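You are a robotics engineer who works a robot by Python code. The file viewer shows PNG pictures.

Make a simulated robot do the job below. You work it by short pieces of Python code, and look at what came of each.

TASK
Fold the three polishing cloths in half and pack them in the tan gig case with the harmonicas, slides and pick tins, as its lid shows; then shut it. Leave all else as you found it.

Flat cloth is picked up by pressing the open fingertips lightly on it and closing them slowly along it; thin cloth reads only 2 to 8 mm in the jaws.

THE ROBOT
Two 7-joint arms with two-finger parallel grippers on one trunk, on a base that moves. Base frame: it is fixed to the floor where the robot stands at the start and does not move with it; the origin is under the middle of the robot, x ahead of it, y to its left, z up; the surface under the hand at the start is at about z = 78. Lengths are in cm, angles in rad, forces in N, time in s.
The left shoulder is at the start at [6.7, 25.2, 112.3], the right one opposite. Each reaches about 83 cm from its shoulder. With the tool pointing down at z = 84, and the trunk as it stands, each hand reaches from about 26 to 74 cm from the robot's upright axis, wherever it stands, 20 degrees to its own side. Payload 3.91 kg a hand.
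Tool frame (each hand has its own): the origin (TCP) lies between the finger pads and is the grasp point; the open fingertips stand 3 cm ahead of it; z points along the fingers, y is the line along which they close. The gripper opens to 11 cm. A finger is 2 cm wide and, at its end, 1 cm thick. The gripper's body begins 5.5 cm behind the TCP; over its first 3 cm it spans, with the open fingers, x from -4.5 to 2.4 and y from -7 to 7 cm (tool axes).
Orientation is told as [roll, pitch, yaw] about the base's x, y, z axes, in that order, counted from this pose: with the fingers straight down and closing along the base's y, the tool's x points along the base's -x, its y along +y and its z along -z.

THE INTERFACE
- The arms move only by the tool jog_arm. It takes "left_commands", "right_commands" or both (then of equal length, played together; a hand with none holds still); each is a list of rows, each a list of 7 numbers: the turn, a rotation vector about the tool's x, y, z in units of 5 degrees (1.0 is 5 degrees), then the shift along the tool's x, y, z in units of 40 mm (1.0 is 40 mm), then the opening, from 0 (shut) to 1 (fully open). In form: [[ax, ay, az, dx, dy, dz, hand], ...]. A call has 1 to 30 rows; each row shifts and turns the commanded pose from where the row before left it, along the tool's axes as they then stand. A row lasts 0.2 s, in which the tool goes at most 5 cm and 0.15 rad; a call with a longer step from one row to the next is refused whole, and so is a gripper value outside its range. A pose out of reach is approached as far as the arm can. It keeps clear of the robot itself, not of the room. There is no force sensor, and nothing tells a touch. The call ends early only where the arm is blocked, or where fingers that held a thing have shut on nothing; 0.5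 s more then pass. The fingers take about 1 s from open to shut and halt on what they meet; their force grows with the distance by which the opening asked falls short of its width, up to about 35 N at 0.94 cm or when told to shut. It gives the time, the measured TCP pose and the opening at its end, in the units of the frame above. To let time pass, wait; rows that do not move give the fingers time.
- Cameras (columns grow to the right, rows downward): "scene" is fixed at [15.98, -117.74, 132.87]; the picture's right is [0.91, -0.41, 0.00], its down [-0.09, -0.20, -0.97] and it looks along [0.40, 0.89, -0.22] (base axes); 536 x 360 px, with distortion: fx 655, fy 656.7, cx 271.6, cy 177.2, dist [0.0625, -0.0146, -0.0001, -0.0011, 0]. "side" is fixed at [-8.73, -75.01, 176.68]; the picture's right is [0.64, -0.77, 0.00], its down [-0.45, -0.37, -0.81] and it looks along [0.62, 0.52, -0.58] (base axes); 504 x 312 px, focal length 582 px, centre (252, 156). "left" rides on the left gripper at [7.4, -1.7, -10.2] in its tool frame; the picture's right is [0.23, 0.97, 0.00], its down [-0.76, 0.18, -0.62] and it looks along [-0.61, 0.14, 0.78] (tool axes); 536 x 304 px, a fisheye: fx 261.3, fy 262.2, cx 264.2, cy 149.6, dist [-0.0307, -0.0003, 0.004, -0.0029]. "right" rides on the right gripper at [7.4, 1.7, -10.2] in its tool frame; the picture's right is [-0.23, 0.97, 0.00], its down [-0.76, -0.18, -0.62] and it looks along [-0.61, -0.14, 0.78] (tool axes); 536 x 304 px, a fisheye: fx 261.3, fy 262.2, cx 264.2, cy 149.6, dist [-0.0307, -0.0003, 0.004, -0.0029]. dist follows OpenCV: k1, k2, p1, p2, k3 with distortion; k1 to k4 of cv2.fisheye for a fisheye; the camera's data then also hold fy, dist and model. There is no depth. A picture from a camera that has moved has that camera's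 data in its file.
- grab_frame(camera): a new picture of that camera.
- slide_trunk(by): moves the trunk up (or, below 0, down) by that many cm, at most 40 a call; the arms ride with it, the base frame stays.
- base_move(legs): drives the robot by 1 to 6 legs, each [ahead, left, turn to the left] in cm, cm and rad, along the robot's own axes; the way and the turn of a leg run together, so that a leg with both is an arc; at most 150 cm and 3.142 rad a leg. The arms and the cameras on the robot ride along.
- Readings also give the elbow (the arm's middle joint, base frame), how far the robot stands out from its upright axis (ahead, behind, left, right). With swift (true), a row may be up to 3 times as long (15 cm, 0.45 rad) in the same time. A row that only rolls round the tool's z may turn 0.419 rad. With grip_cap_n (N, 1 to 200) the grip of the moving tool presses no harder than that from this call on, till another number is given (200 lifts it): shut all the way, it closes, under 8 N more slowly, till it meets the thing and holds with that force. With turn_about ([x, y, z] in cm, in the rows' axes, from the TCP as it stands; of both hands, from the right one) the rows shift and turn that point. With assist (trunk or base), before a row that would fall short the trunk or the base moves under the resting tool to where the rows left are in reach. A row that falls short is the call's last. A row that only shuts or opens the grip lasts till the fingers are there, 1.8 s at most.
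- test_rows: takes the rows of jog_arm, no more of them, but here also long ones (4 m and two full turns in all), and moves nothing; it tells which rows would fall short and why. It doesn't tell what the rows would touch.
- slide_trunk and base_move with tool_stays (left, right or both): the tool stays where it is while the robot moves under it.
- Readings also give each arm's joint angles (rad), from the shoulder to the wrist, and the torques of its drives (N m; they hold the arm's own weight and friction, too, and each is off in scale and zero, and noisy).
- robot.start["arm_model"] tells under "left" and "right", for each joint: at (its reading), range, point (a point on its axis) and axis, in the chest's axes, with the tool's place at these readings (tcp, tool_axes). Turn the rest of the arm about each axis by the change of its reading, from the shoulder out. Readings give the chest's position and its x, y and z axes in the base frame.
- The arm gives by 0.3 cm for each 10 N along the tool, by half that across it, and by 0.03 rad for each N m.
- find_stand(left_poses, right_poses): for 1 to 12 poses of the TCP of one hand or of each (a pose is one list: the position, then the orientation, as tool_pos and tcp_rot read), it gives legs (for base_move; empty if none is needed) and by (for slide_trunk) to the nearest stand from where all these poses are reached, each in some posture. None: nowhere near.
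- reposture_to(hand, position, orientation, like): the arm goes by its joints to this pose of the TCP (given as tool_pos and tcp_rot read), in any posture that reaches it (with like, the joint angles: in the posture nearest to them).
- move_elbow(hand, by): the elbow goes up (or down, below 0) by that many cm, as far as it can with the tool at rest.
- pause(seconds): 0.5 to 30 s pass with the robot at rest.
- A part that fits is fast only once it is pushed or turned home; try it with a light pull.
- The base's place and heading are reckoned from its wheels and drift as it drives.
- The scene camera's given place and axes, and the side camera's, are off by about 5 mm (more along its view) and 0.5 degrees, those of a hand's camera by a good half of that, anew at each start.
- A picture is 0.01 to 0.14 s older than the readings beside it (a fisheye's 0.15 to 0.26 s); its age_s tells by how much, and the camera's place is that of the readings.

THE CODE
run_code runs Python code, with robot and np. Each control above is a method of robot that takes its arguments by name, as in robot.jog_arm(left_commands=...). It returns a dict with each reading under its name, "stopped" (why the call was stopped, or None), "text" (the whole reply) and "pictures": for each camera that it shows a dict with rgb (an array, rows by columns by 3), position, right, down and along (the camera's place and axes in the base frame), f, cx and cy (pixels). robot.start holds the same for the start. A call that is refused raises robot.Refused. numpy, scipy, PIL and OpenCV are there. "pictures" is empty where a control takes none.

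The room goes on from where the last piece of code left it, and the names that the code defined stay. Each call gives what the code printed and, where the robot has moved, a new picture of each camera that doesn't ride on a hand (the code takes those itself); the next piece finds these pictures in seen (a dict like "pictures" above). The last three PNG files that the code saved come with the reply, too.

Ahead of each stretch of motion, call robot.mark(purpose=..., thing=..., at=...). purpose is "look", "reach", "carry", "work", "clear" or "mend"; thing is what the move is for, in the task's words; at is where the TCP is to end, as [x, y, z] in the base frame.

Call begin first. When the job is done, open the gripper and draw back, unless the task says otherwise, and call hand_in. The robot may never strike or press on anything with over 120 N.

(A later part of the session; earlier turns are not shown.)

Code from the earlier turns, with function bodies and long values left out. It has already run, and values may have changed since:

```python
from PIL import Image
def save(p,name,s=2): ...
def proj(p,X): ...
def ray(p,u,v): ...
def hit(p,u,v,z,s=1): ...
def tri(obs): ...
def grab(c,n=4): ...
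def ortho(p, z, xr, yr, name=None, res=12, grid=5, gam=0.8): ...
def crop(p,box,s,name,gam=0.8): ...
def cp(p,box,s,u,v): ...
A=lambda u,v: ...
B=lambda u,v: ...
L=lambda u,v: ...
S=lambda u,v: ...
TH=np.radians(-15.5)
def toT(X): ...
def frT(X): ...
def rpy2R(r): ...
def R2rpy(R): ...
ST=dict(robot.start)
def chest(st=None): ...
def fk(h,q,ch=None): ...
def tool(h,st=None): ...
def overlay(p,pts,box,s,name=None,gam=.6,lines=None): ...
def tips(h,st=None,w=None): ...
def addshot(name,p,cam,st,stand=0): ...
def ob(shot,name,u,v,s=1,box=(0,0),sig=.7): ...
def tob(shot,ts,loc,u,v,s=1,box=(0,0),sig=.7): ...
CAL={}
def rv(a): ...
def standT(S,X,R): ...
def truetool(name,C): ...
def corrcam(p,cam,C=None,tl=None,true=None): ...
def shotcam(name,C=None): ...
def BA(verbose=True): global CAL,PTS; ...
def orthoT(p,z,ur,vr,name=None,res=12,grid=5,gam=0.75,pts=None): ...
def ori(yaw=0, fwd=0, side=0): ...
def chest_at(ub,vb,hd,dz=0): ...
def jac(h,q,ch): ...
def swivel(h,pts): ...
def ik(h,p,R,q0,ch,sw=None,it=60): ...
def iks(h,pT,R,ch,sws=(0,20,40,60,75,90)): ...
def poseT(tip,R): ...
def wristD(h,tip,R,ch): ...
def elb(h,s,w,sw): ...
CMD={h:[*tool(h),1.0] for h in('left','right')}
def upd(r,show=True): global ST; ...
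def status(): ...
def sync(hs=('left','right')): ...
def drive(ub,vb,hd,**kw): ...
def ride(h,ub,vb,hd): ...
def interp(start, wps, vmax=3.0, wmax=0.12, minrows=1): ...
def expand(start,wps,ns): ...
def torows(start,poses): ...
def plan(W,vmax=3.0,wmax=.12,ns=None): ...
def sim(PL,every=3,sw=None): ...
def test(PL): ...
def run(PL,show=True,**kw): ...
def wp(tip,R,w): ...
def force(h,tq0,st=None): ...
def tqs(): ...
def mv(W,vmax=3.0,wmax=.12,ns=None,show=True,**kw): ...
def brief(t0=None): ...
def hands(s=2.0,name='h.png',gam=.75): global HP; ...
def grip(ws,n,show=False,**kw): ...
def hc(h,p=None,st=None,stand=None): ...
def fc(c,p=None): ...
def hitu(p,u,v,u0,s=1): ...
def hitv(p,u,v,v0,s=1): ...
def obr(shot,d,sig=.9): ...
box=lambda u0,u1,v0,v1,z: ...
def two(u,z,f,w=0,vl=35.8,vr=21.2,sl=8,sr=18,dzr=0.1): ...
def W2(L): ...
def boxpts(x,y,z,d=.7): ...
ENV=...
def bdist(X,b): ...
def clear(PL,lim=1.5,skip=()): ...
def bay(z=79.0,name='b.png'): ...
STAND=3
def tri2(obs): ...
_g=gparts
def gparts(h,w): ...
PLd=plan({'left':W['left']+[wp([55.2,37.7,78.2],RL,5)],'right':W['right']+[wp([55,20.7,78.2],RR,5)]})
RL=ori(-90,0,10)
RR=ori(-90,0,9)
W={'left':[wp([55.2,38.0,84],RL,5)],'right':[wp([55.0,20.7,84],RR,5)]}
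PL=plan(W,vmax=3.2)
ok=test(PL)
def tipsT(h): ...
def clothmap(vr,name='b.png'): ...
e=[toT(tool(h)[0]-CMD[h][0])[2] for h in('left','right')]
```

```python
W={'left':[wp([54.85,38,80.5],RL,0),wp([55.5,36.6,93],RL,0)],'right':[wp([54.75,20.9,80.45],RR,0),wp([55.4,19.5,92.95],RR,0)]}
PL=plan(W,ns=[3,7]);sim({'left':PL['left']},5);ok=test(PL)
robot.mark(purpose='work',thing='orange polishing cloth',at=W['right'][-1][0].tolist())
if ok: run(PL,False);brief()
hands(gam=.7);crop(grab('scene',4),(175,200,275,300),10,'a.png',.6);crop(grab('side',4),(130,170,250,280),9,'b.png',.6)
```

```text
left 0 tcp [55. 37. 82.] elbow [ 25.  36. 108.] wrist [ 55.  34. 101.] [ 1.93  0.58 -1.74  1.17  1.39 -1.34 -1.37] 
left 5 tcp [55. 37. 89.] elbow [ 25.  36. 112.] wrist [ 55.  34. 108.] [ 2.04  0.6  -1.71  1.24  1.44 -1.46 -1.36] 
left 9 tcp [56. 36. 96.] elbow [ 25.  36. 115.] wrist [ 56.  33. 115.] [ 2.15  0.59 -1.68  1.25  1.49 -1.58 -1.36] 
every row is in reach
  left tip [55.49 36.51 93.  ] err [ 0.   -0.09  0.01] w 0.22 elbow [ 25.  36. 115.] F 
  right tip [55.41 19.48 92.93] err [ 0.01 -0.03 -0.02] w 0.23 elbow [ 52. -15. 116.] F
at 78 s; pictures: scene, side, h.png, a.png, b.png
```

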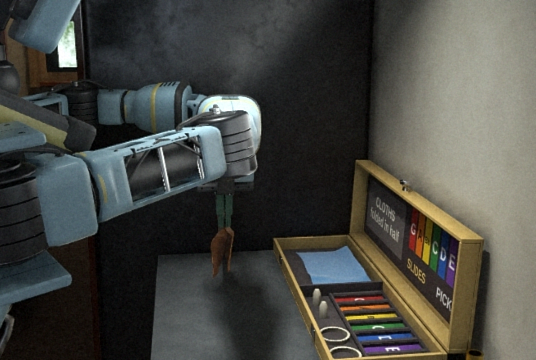

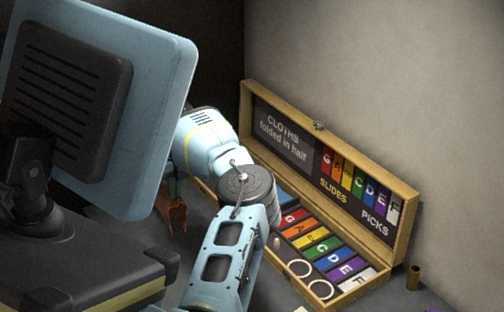

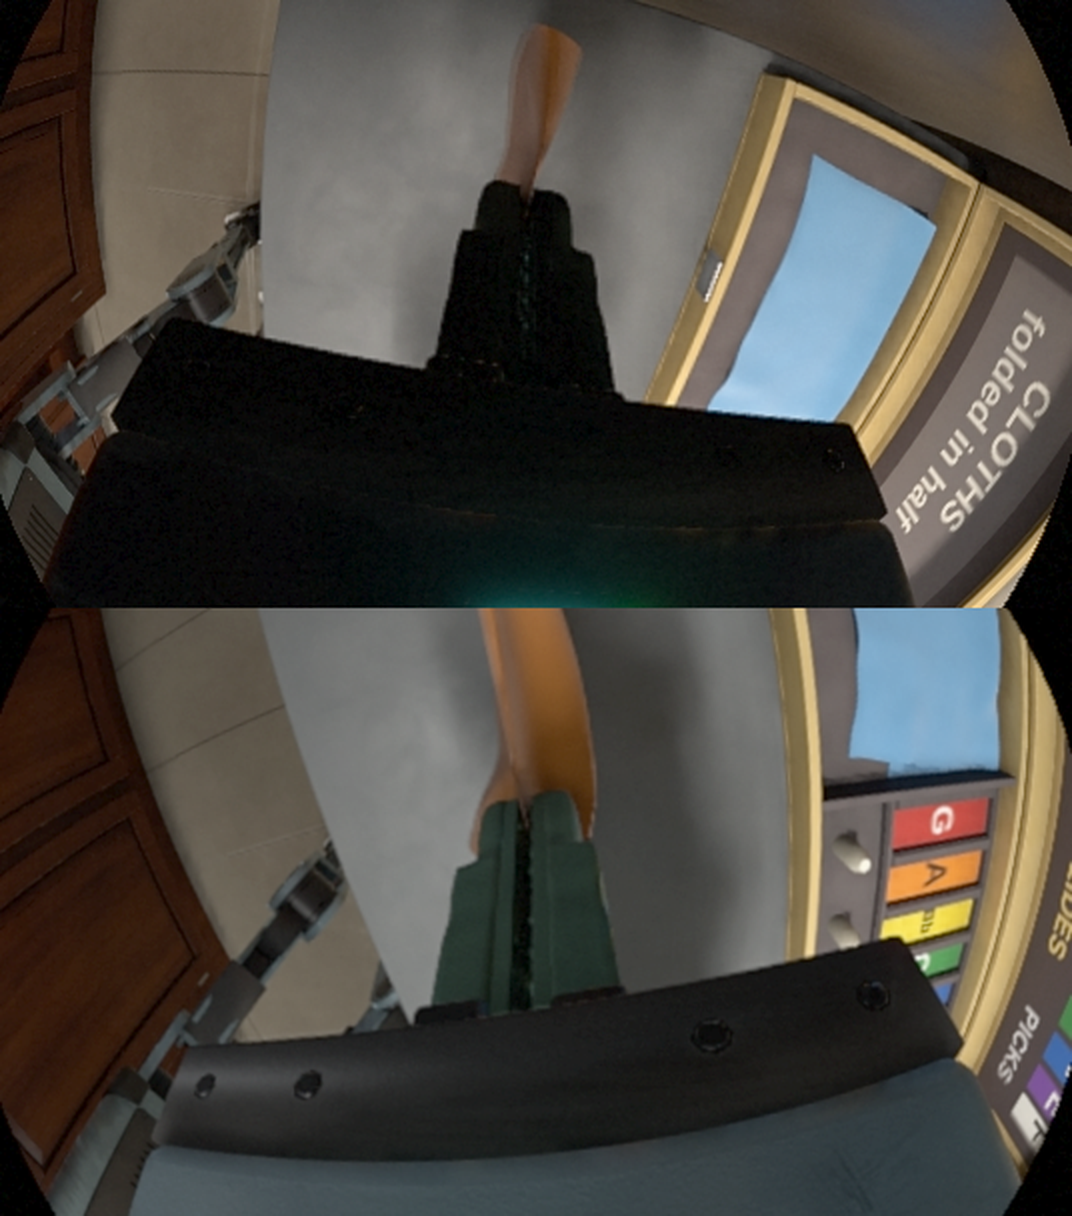

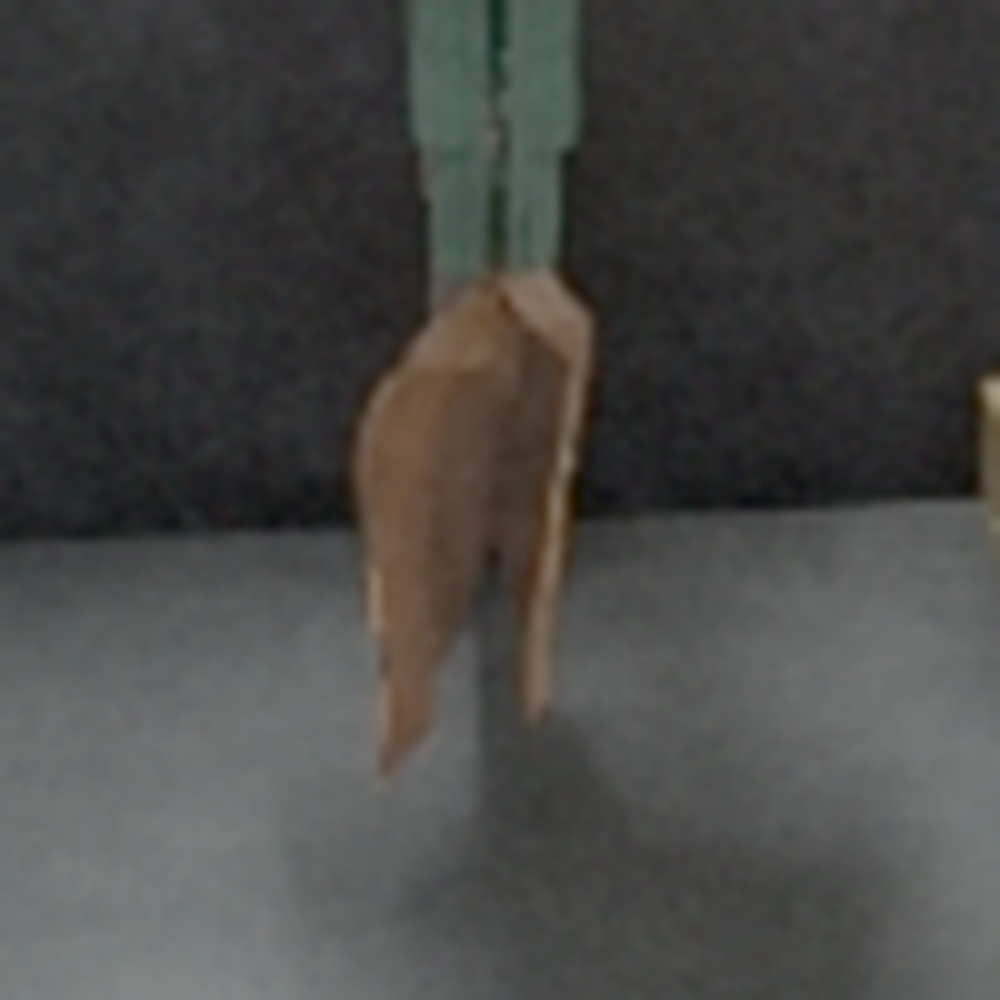

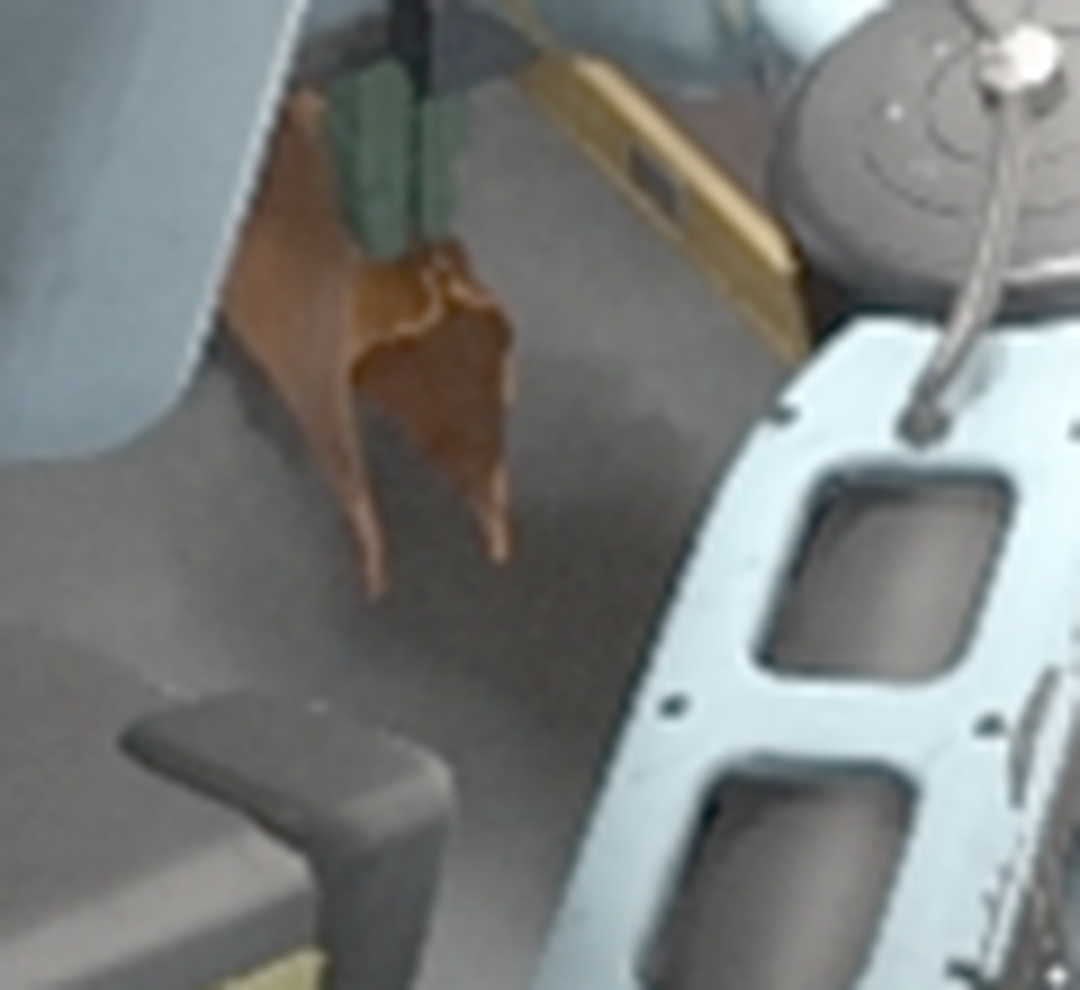

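```python
def tw(u,z,f,w=0): return two(u,z,f,w,vl=36.1,vr=19.0,sl=10,sr=9,dzr=0)
robot.mark(purpose='carry',thing='orange polishing cloth',at=tw(82,80.9,30)[1][0].tolist())
drive(20.5,-16.0,25.2);STAND=4
print(toT(CMD['left'][0]),toT(CMD['right'][0]))
W=W2([tw(66,90.8,2),tw(68.5,89.9,7),tw(71.5,88.3,12),tw(76,85.6,21),tw(80,82.8,28),tw(82,80.9,30)])
PL=plan(W,ns=[2,2,2,3,3,2]);sim(PL,4);clear(PL);ok=test(PL)
```

```text
t 79.9 base [ 20.52 -15.65] 25.5 chest [ 25.13 -13.94 113.46] out [69.0, 30.0, 48.0, 32.0]
  left tcp [66.07 36.29 95.91] tip [66.06 36.8  92.95] err [0. 0. 0.] 0.0 w 0.22 elbow [ 35.5  36.6 115.3] sw 6 
     q [2.161, 0.593, -1.691, 1.255, 1.504, -1.578, -1.353] tq [19.69, 1.37, 6.64, -0.82, -0.69, 0.04, 0.15]
  right tcp [65.97 19.27 95.89] tip [65.97 19.75 92.93] err [0. 0. 0.] 0.0 w 0.23 elbow [ 62.9 -14.4 115.6] sw 10 
     q [2.162, -0.171, -1.686, 0.965, -1.407, 1.361, -0.009] tq [19.29, 0.82, 4.99, -0.06, -0.02, 0.31, -0.02]
[66.07 36.29 95.91] [65.97 19.27 95.89]
left 0 tcp [66. 36. 95.] elbow [ 35.  37. 115.] wrist [ 66.  33. 114.] [ 2.15  0.6  -1.69  1.29  1.49 -1.55 -1.33] 
left 4 tcp [70. 36. 92.] elbow [ 36.  36. 113.] wrist [ 66.  32. 110.] [ 2.08  0.58 -1.68  1.25  1.41 -1.37 -1.29] 
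left 8 tcp [75. 36. 88.] elbow [ 38.  35. 110.] wrist [ 68.  32. 106.] [ 1.99  0.5  -1.67  1.12  1.31 -1.11 -1.28] 
left 12 tcp [80. 36. 84.] elbow [ 40.  32. 107.] wrist [ 70.  32. 101.] [ 1.89  0.38 -1.65  0.9   1.26 -0.89 -1.32] 
left 13 tcp [81. 36. 83.] elbow [ 41.  31. 106.] wrist [ 71.  32. 100.] [ 1.87  0.34 -1.65  0.82  1.27 -0.86 -1.35] 
right 0 tcp [66. 19. 95.] elbow [ 63. -15. 115.] wrist [ 66.  16. 114.] [ 2.15 -0.16 -1.71  1.   -1.43  1.34  0.02] 
right 4 tcp [70. 19. 92.] elbow [ 63. -15. 115.] wrist [ 66.  16. 111.] [ 2.14 -0.15 -1.79  0.99 -1.54  1.26  0.02] 
right 8 tcp [75. 19. 88.] elbow [ 63. -14. 113.] wrist [ 68.  16. 106.] [ 2.09 -0.19 -1.91  0.89 -1.7   1.15  0.01] 
right 12 tcp [80. 19. 84.] elbow [ 61. -13. 109.] wrist [ 70.  16. 101.] [ 1.99 -0.25 -2.    0.69 -1.81  1.04 -0.04] 
right 13 tcp [81. 19. 83.] elbow [ 61. -12. 108.] wrist [ 71.  16. 100.] [ 1.96 -0.28 -2.01  0.61 -1.81  1.01 -0.08] 
hand-hand min 2.0
  near ('left', 'finger', 'floor') (1.4, 13)
  near ('right', 'finger', 'floor') (1.41, 13)
every row is in reach
at 81 s; pictures: scene, side
```

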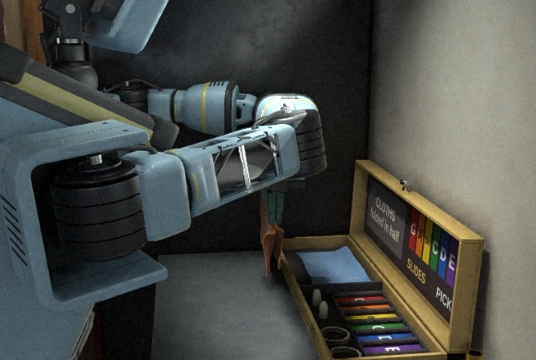

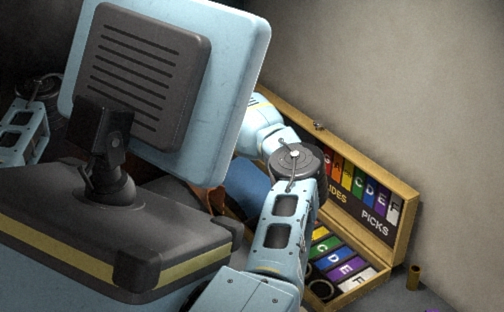

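```python
run(PL,False);brief()
hands(gam=.6);crop(grab('scene',4),(265,220,385,310),10,'a.png',.55);bay(79.3)
```

```text
left tip [82.05 36.13 80.9 ] err [0.06 0.03 0.  ] w 0.22 elbow [ 41.  31. 106.] F 
  right tip [81.99 19.01 80.89] err [-0.01  0.02 -0.01] w 0.23 elbow [ 61. -12. 108.] F
at 85 s; pictures: scene, side, h.png, a.png, b.png
```

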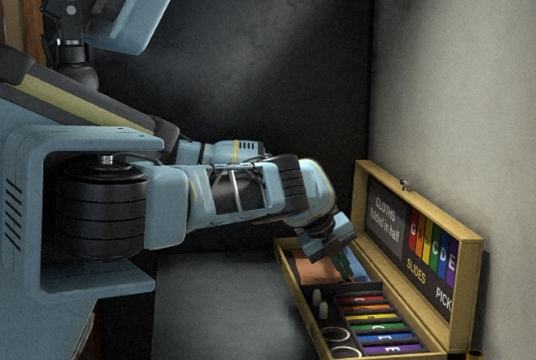

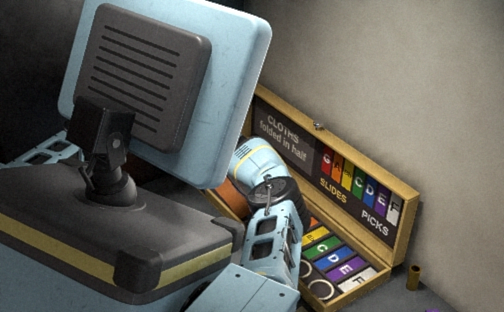

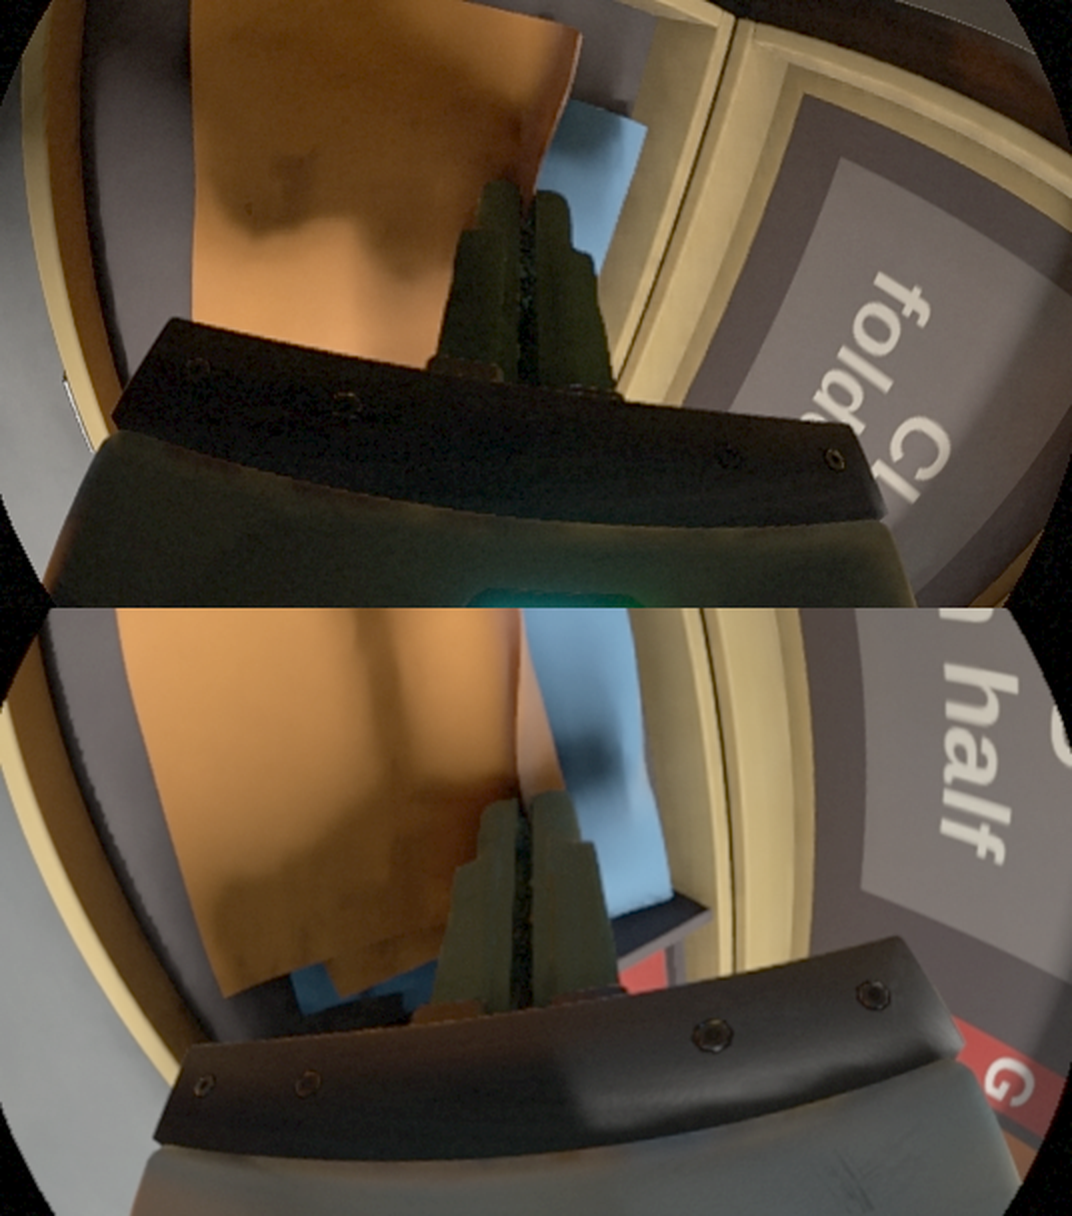

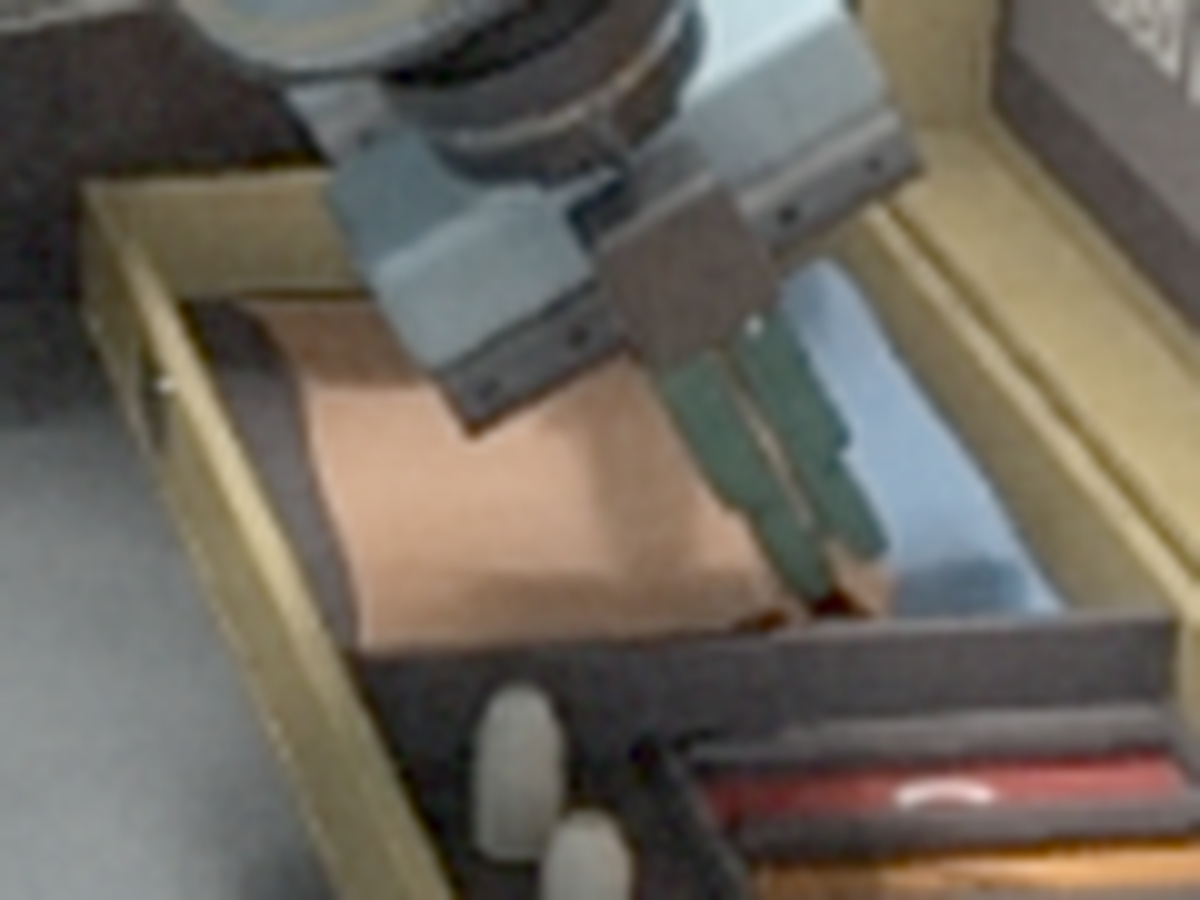

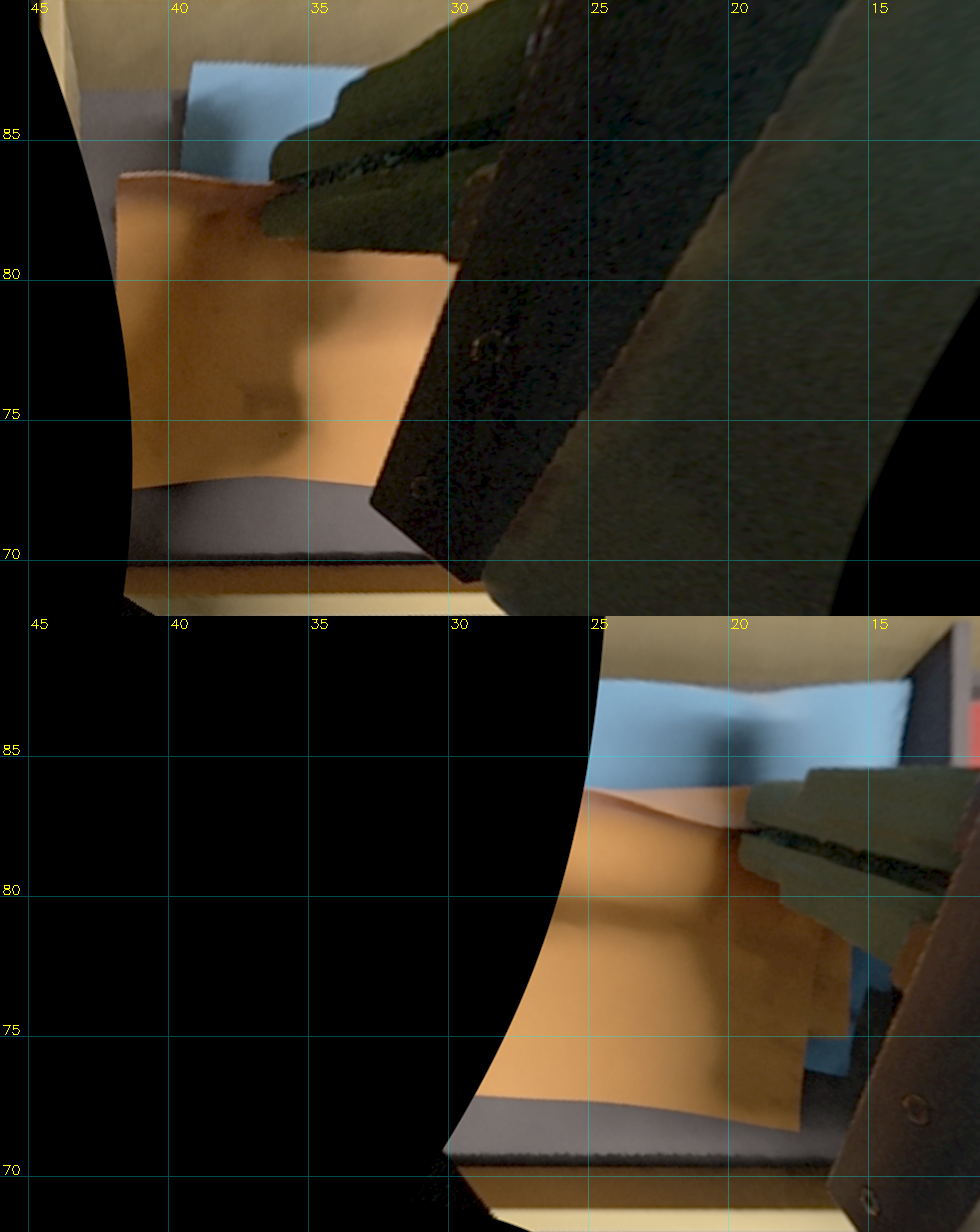

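```python
W=W2([tw(82.4,80.9,30,2.2),tw(81.3,84,28,2.5),tw(76,89,14,2.5)])
PL=plan(W,ns=[3,3,4]);clear(PL);sim({'left':PL['left']},9)
robot.mark(purpose='clear',thing='orange polishing cloth',at=W['right'][-1][0].tolist())
run(PL,False);brief()
hands(gam=.6);crop(grab('scene',4),(265,220,385,310),10,'a.png',.55);bay(79.3)
```

```text
hand-hand min 2.1
  near ('left', 'finger', 'floor') (0.85, 2)
  near ('right', 'finger', 'floor') (0.86, 2)
left 0 tcp [81. 36. 83.] elbow [ 41.  31. 106.] wrist [ 71.  32. 100.] [ 1.87  0.34 -1.63  0.82  1.26 -0.86 -1.36] 
left 9 tcp [75. 36. 92.] elbow [ 40.  33. 112.] wrist [ 71.  32. 110.] [ 2.05  0.42 -1.63  0.98  1.39 -1.29 -1.39] 
  left tip [76.04 36.18 89.01] err [0.04 0.08 0.  ] w 2.54 elbow [ 40.  33. 112.] F 
  right tip [76.01 19.07 89.03] err [0.   0.08 0.02] w 2.46 elbow [ 63. -14. 114.] F
at 88 s; pictures: scene, side, h.png, a.png, b.png
```

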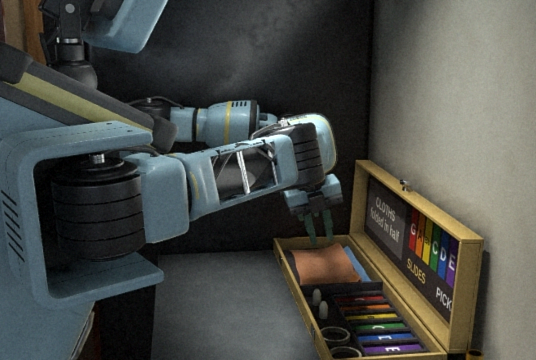

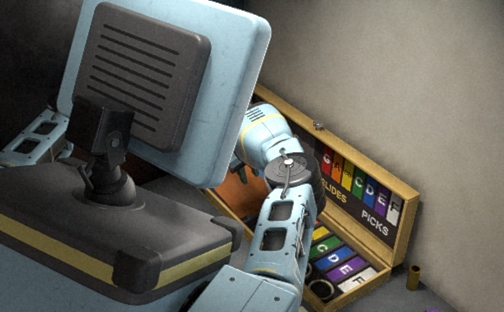

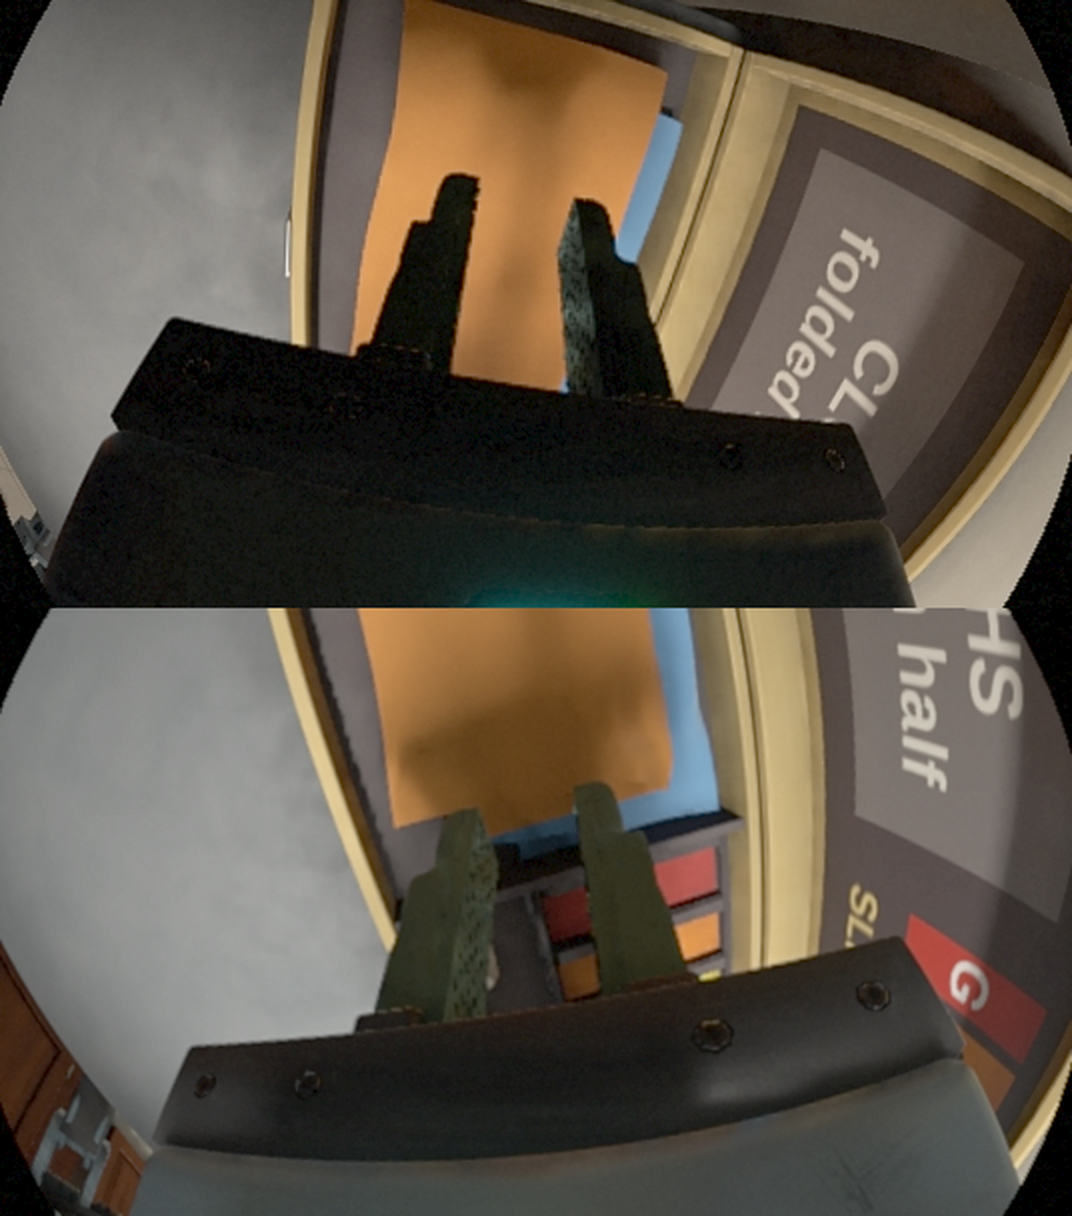

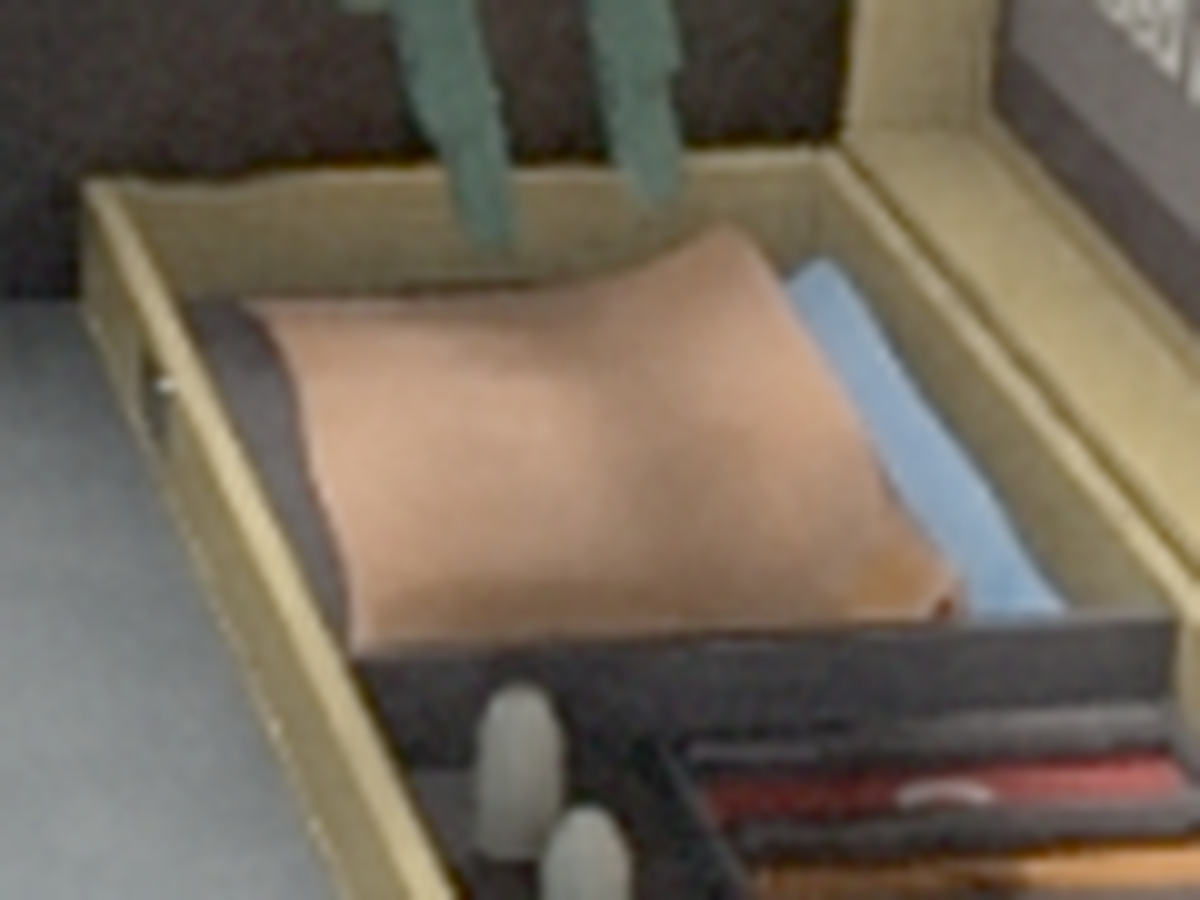

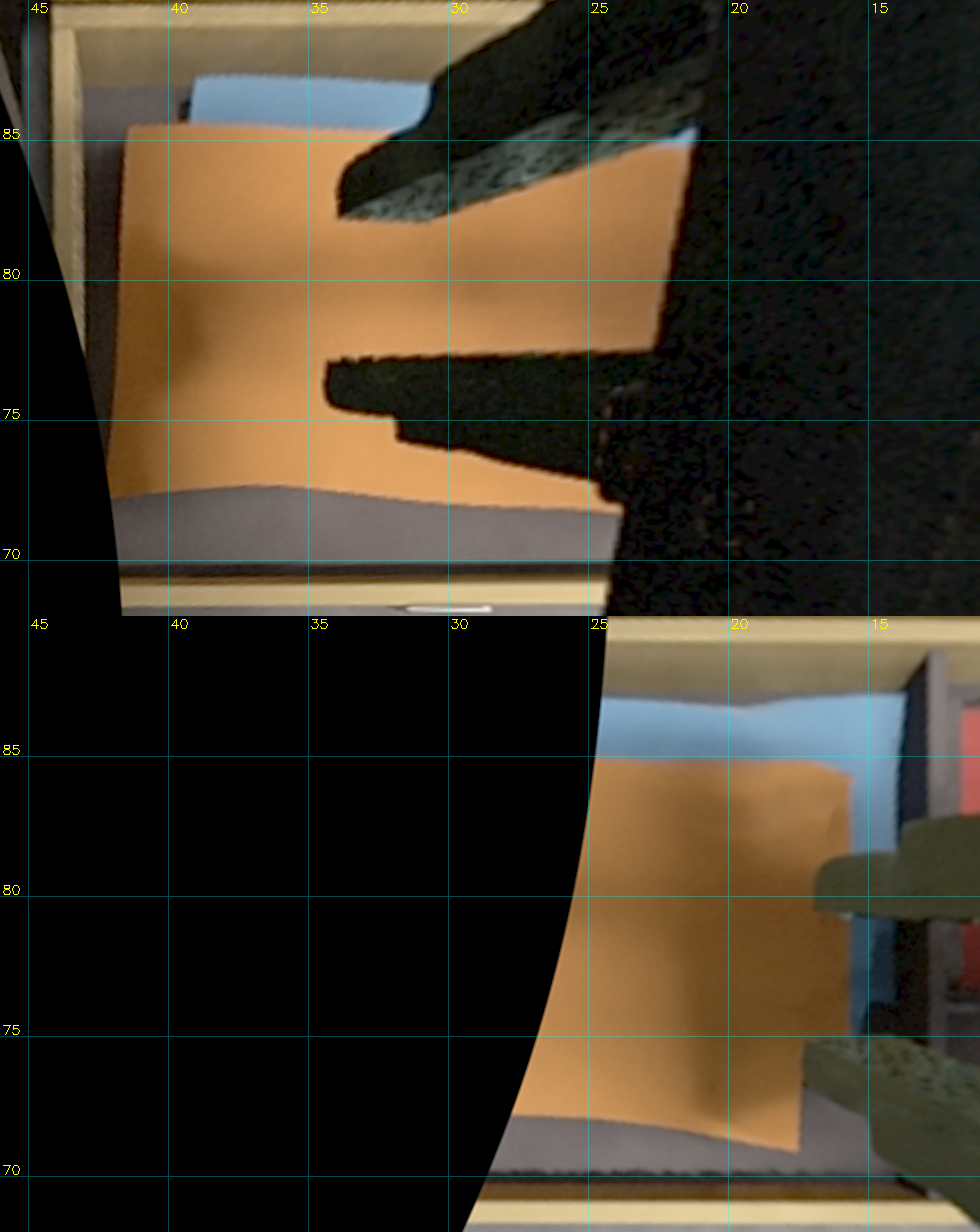

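```python
Rn=ori(-90,5,8)
W={'right':[wp([72.4,19.4,82],Rn,0),wp([72.4,19.4,78.92],Rn,0),wp([75.0,17.9,79.02],Rn,0)]}
PL=plan(W,ns=[5,3,5]);clear(PL,1.0);ok=test(PL)
robot.mark(purpose='mend',thing='orange polishing cloth',at=W['right'][-1][0].tolist())
if ok:
    run(PL,False);brief()
    mv({'right':[wp([74.9,17.9,81.5],Rn,0),wp([70,17,89],ori(-90,0,5),4.5)]},ns=[2,4],show=False)
hands(gam=.6);crop(grab('scene',4),(265,220,385,310),10,'a.png',.55);bay(79.3)
```

```text
near ('right', 'finger', 'floor') (-0.16, 7)
  near ('right', 'finger', 'table') (0.54, 7)
  near ('right', 'finger', 'front') (0.66, 7)
every row is in reach
  left tip [76.   36.1  89.04] err [-0.01  0.    0.03] w 2.54 elbow [ 40.  33. 112.] F 
  right tip [74.94 17.97 79.24] err [-0.04  0.07  0.22] w 0.0 elbow [ 61. -13. 107.] F
at 93 s; pictures: scene, side, h.png, a.png, b.png
```

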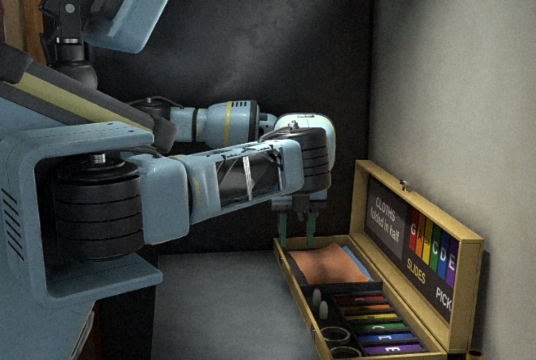

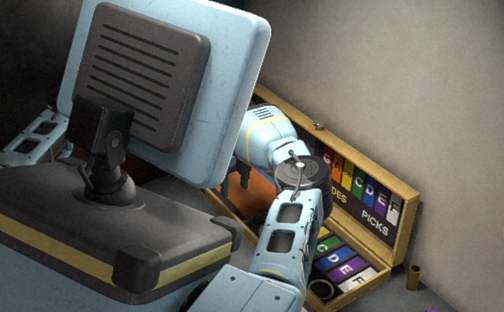

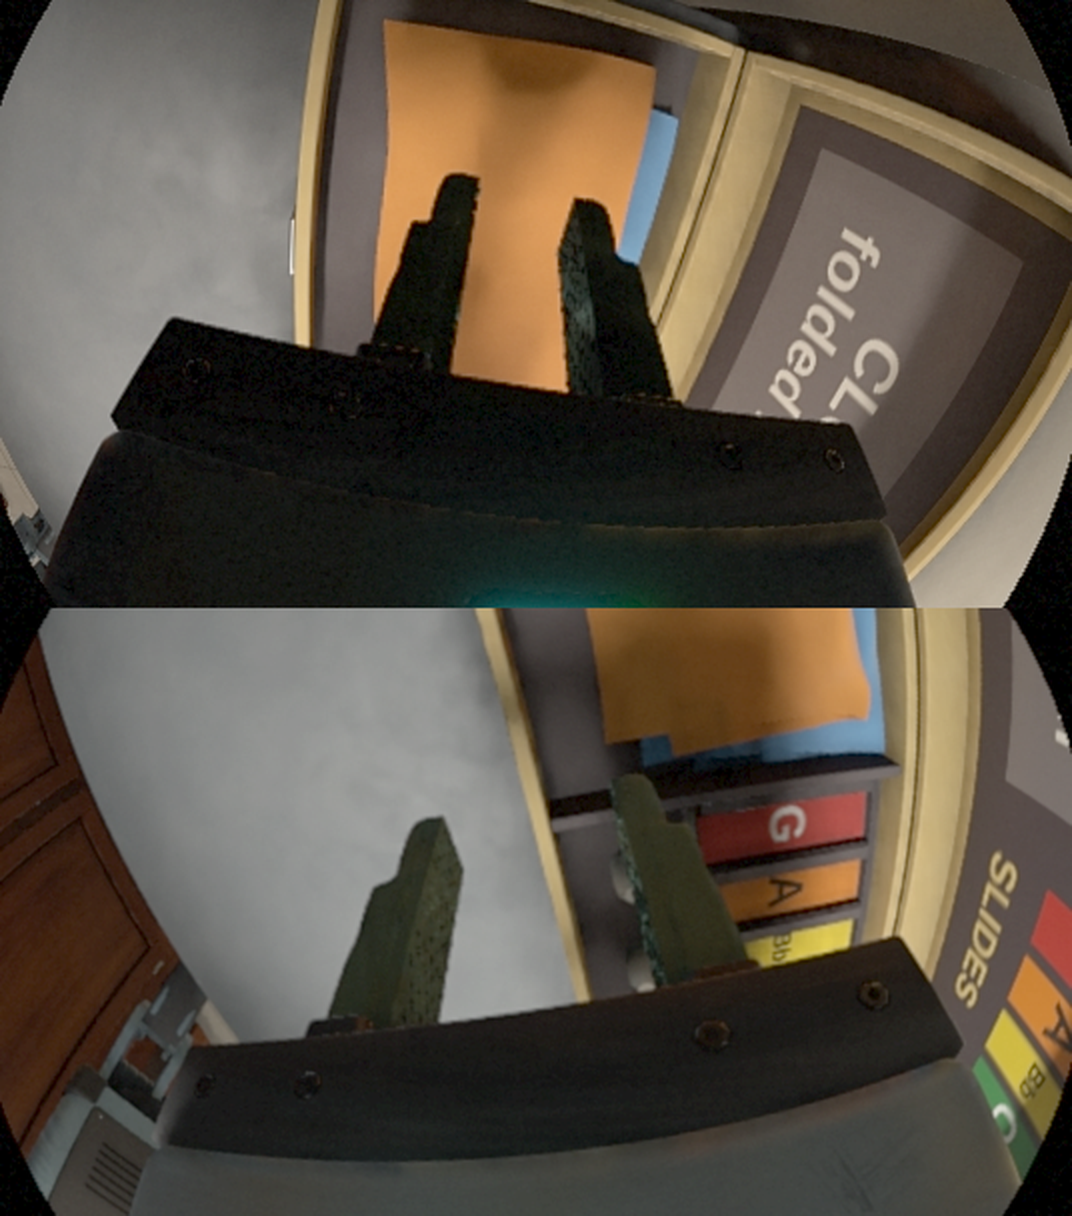

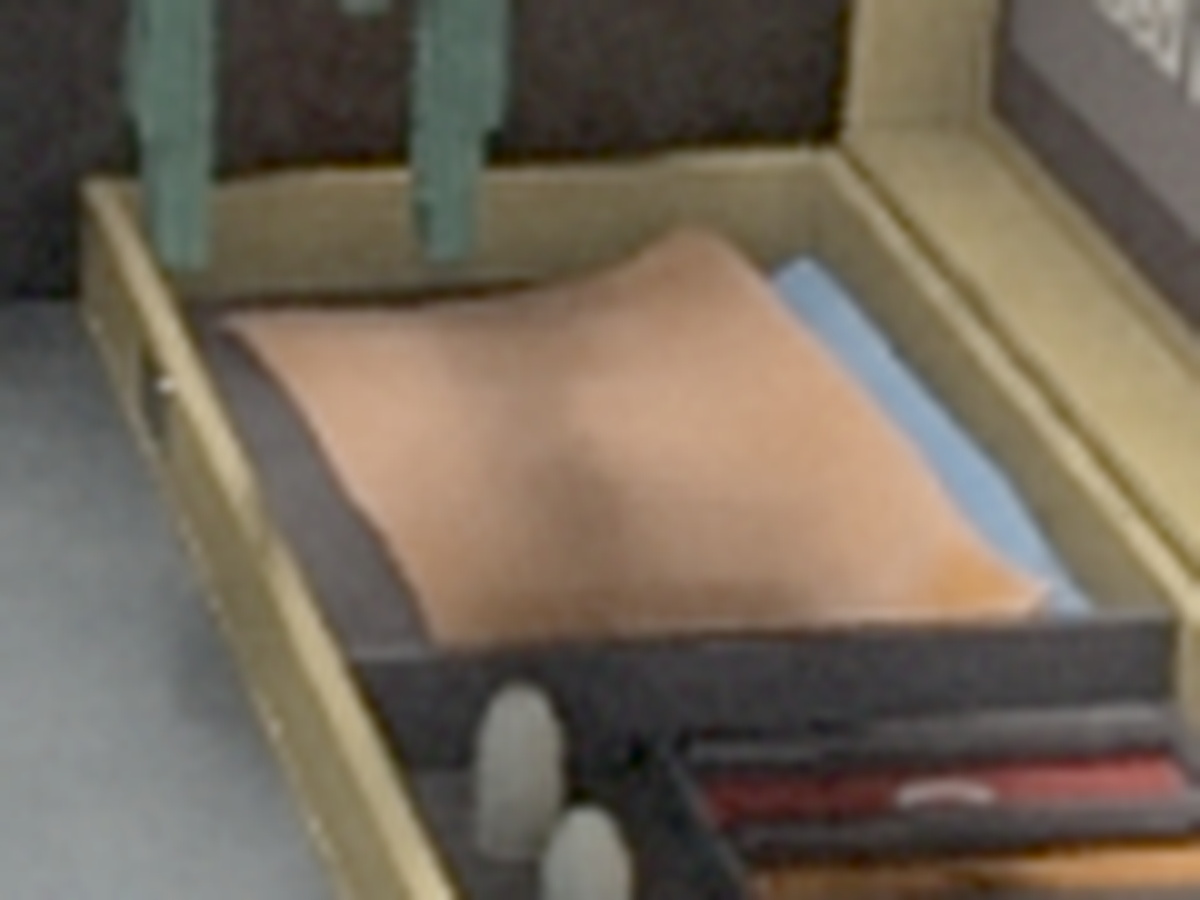

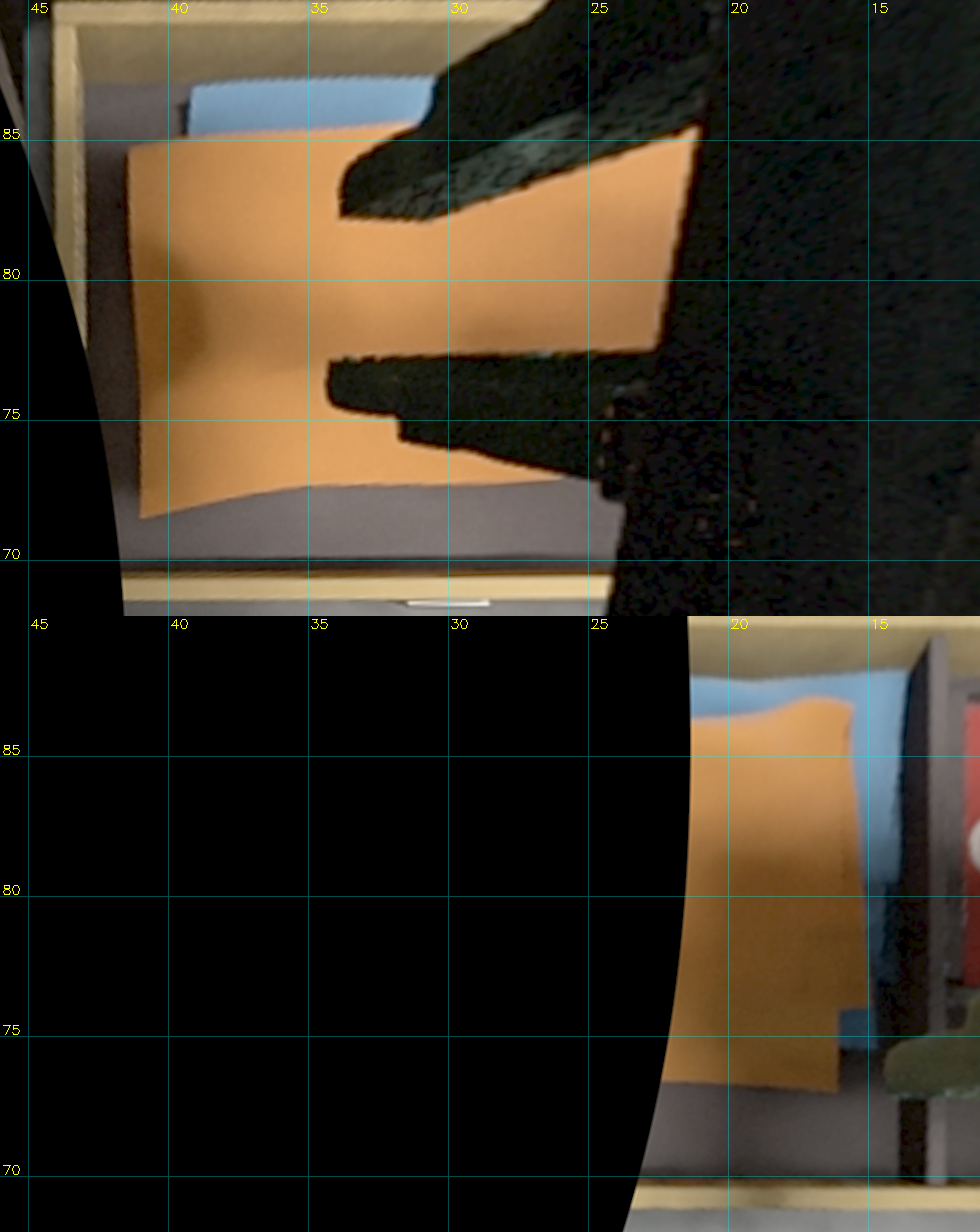

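```python
def pre(pose,ub,vb,hd):
    # pose wanted after driving to the stand -> pose to hold now
    x,y,h0=ST['robot x, y, heading'];Rz=rv([0,0,h0-(np.radians(hd)+TH)])
    return [np.array([x,y,0])+Rz@(pose[0]-frT([ub,vb,0])),Rz@pose[1],pose[2]]
RL=ori(-90,0,8);RR=ori(-90,0,7)
S5=(12,-20,10)
W={'left':[pre(wp([54.7,-17.3,89],RL,5),*S5)],'right':[pre(wp([54.2,-34.6,89],RR,5),*S5)]}
PL=plan(W,vmax=3.6);clear(PL);sim(PL,6);ok=test(PL)
if ok:
    robot.mark(purpose='reach',thing='cream polishing cloth',at=poseT([54.2,-34.6,89],RR).tolist())
    if run(PL,False):
        drive(*S5);STAND=5
        hands(gam=.7);clothmap((-42,-9))
```

```text
hand-hand min 2.3
left 0 tcp [74. 32. 92.] elbow [ 40.  33. 112.] wrist [ 70.  29. 110.] [ 2.05  0.44 -1.65  1.12  1.38 -1.33 -1.26] 
left 6 tcp [67. 14. 92.] elbow [ 42.  31. 113.] wrist [ 66.  11. 111.] [ 2.08  0.32 -1.66  1.57  1.43 -1.55 -0.59] 
left 11 tcp [61. -2. 92.] elbow [ 47.  22. 112.] wrist [ 62.  -5. 111.] [ 2.05  0.04 -1.62  1.65  1.55 -1.66 -0.14] 
right 0 tcp [70. 14. 92.] elbow [ 66. -18. 114.] wrist [ 70.  12. 111.] [ 2.1  -0.02 -1.71  1.1  -1.46  1.38 -0.04] 
right 6 tcp [67. -4. 92.] elbow [ 71. -36. 115.] wrist [ 68.  -6. 111.] [ 2.16  0.54 -1.75  1.89 -1.53  1.32  0.05] 
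right 11 tcp [ 65. -19.  92.] elbow [ 67. -52. 115.] wrist [ 66. -21. 111.] [ 2.19  1.02 -1.79  2.29 -1.57  1.32 -0.14] 
every row is in reach
t 97.1 base [ 11.8  -20.41] 9.7 chest [ 16.85 -19.58 113.5 ] out [48.0, 30.0, 31.0, 59.0]
  left tcp [ 54.63 -17.71  92.05] tip [ 54.62 -17.29  89.08] err [0. 0. 0.] 0.0 w 5.04 elbow [ 47.6   9.7 112.7] sw 3 
     q [2.065, 0.042, -1.632, 1.646, 1.559, -1.648, -0.141] tq [15.84, 0.62, 7.86, 0.58, -0.05, -0.07, 0.09]
  right tcp [ 54.18 -35.01  92.01] tip [ 54.16 -34.63  89.03] err [0. 0. 0.] 0.0 w 5.09 elbow [ 47.  -67.1 115. ] sw 7 
     q [2.211, 1.016, -1.812, 2.285, -1.555, 1.311, -0.147] tq [13.1, -1.59, 6.03, 0.88, 0.0, -0.09, -0.05]
at 97 s; pictures: scene, side, h.png, b.png
```

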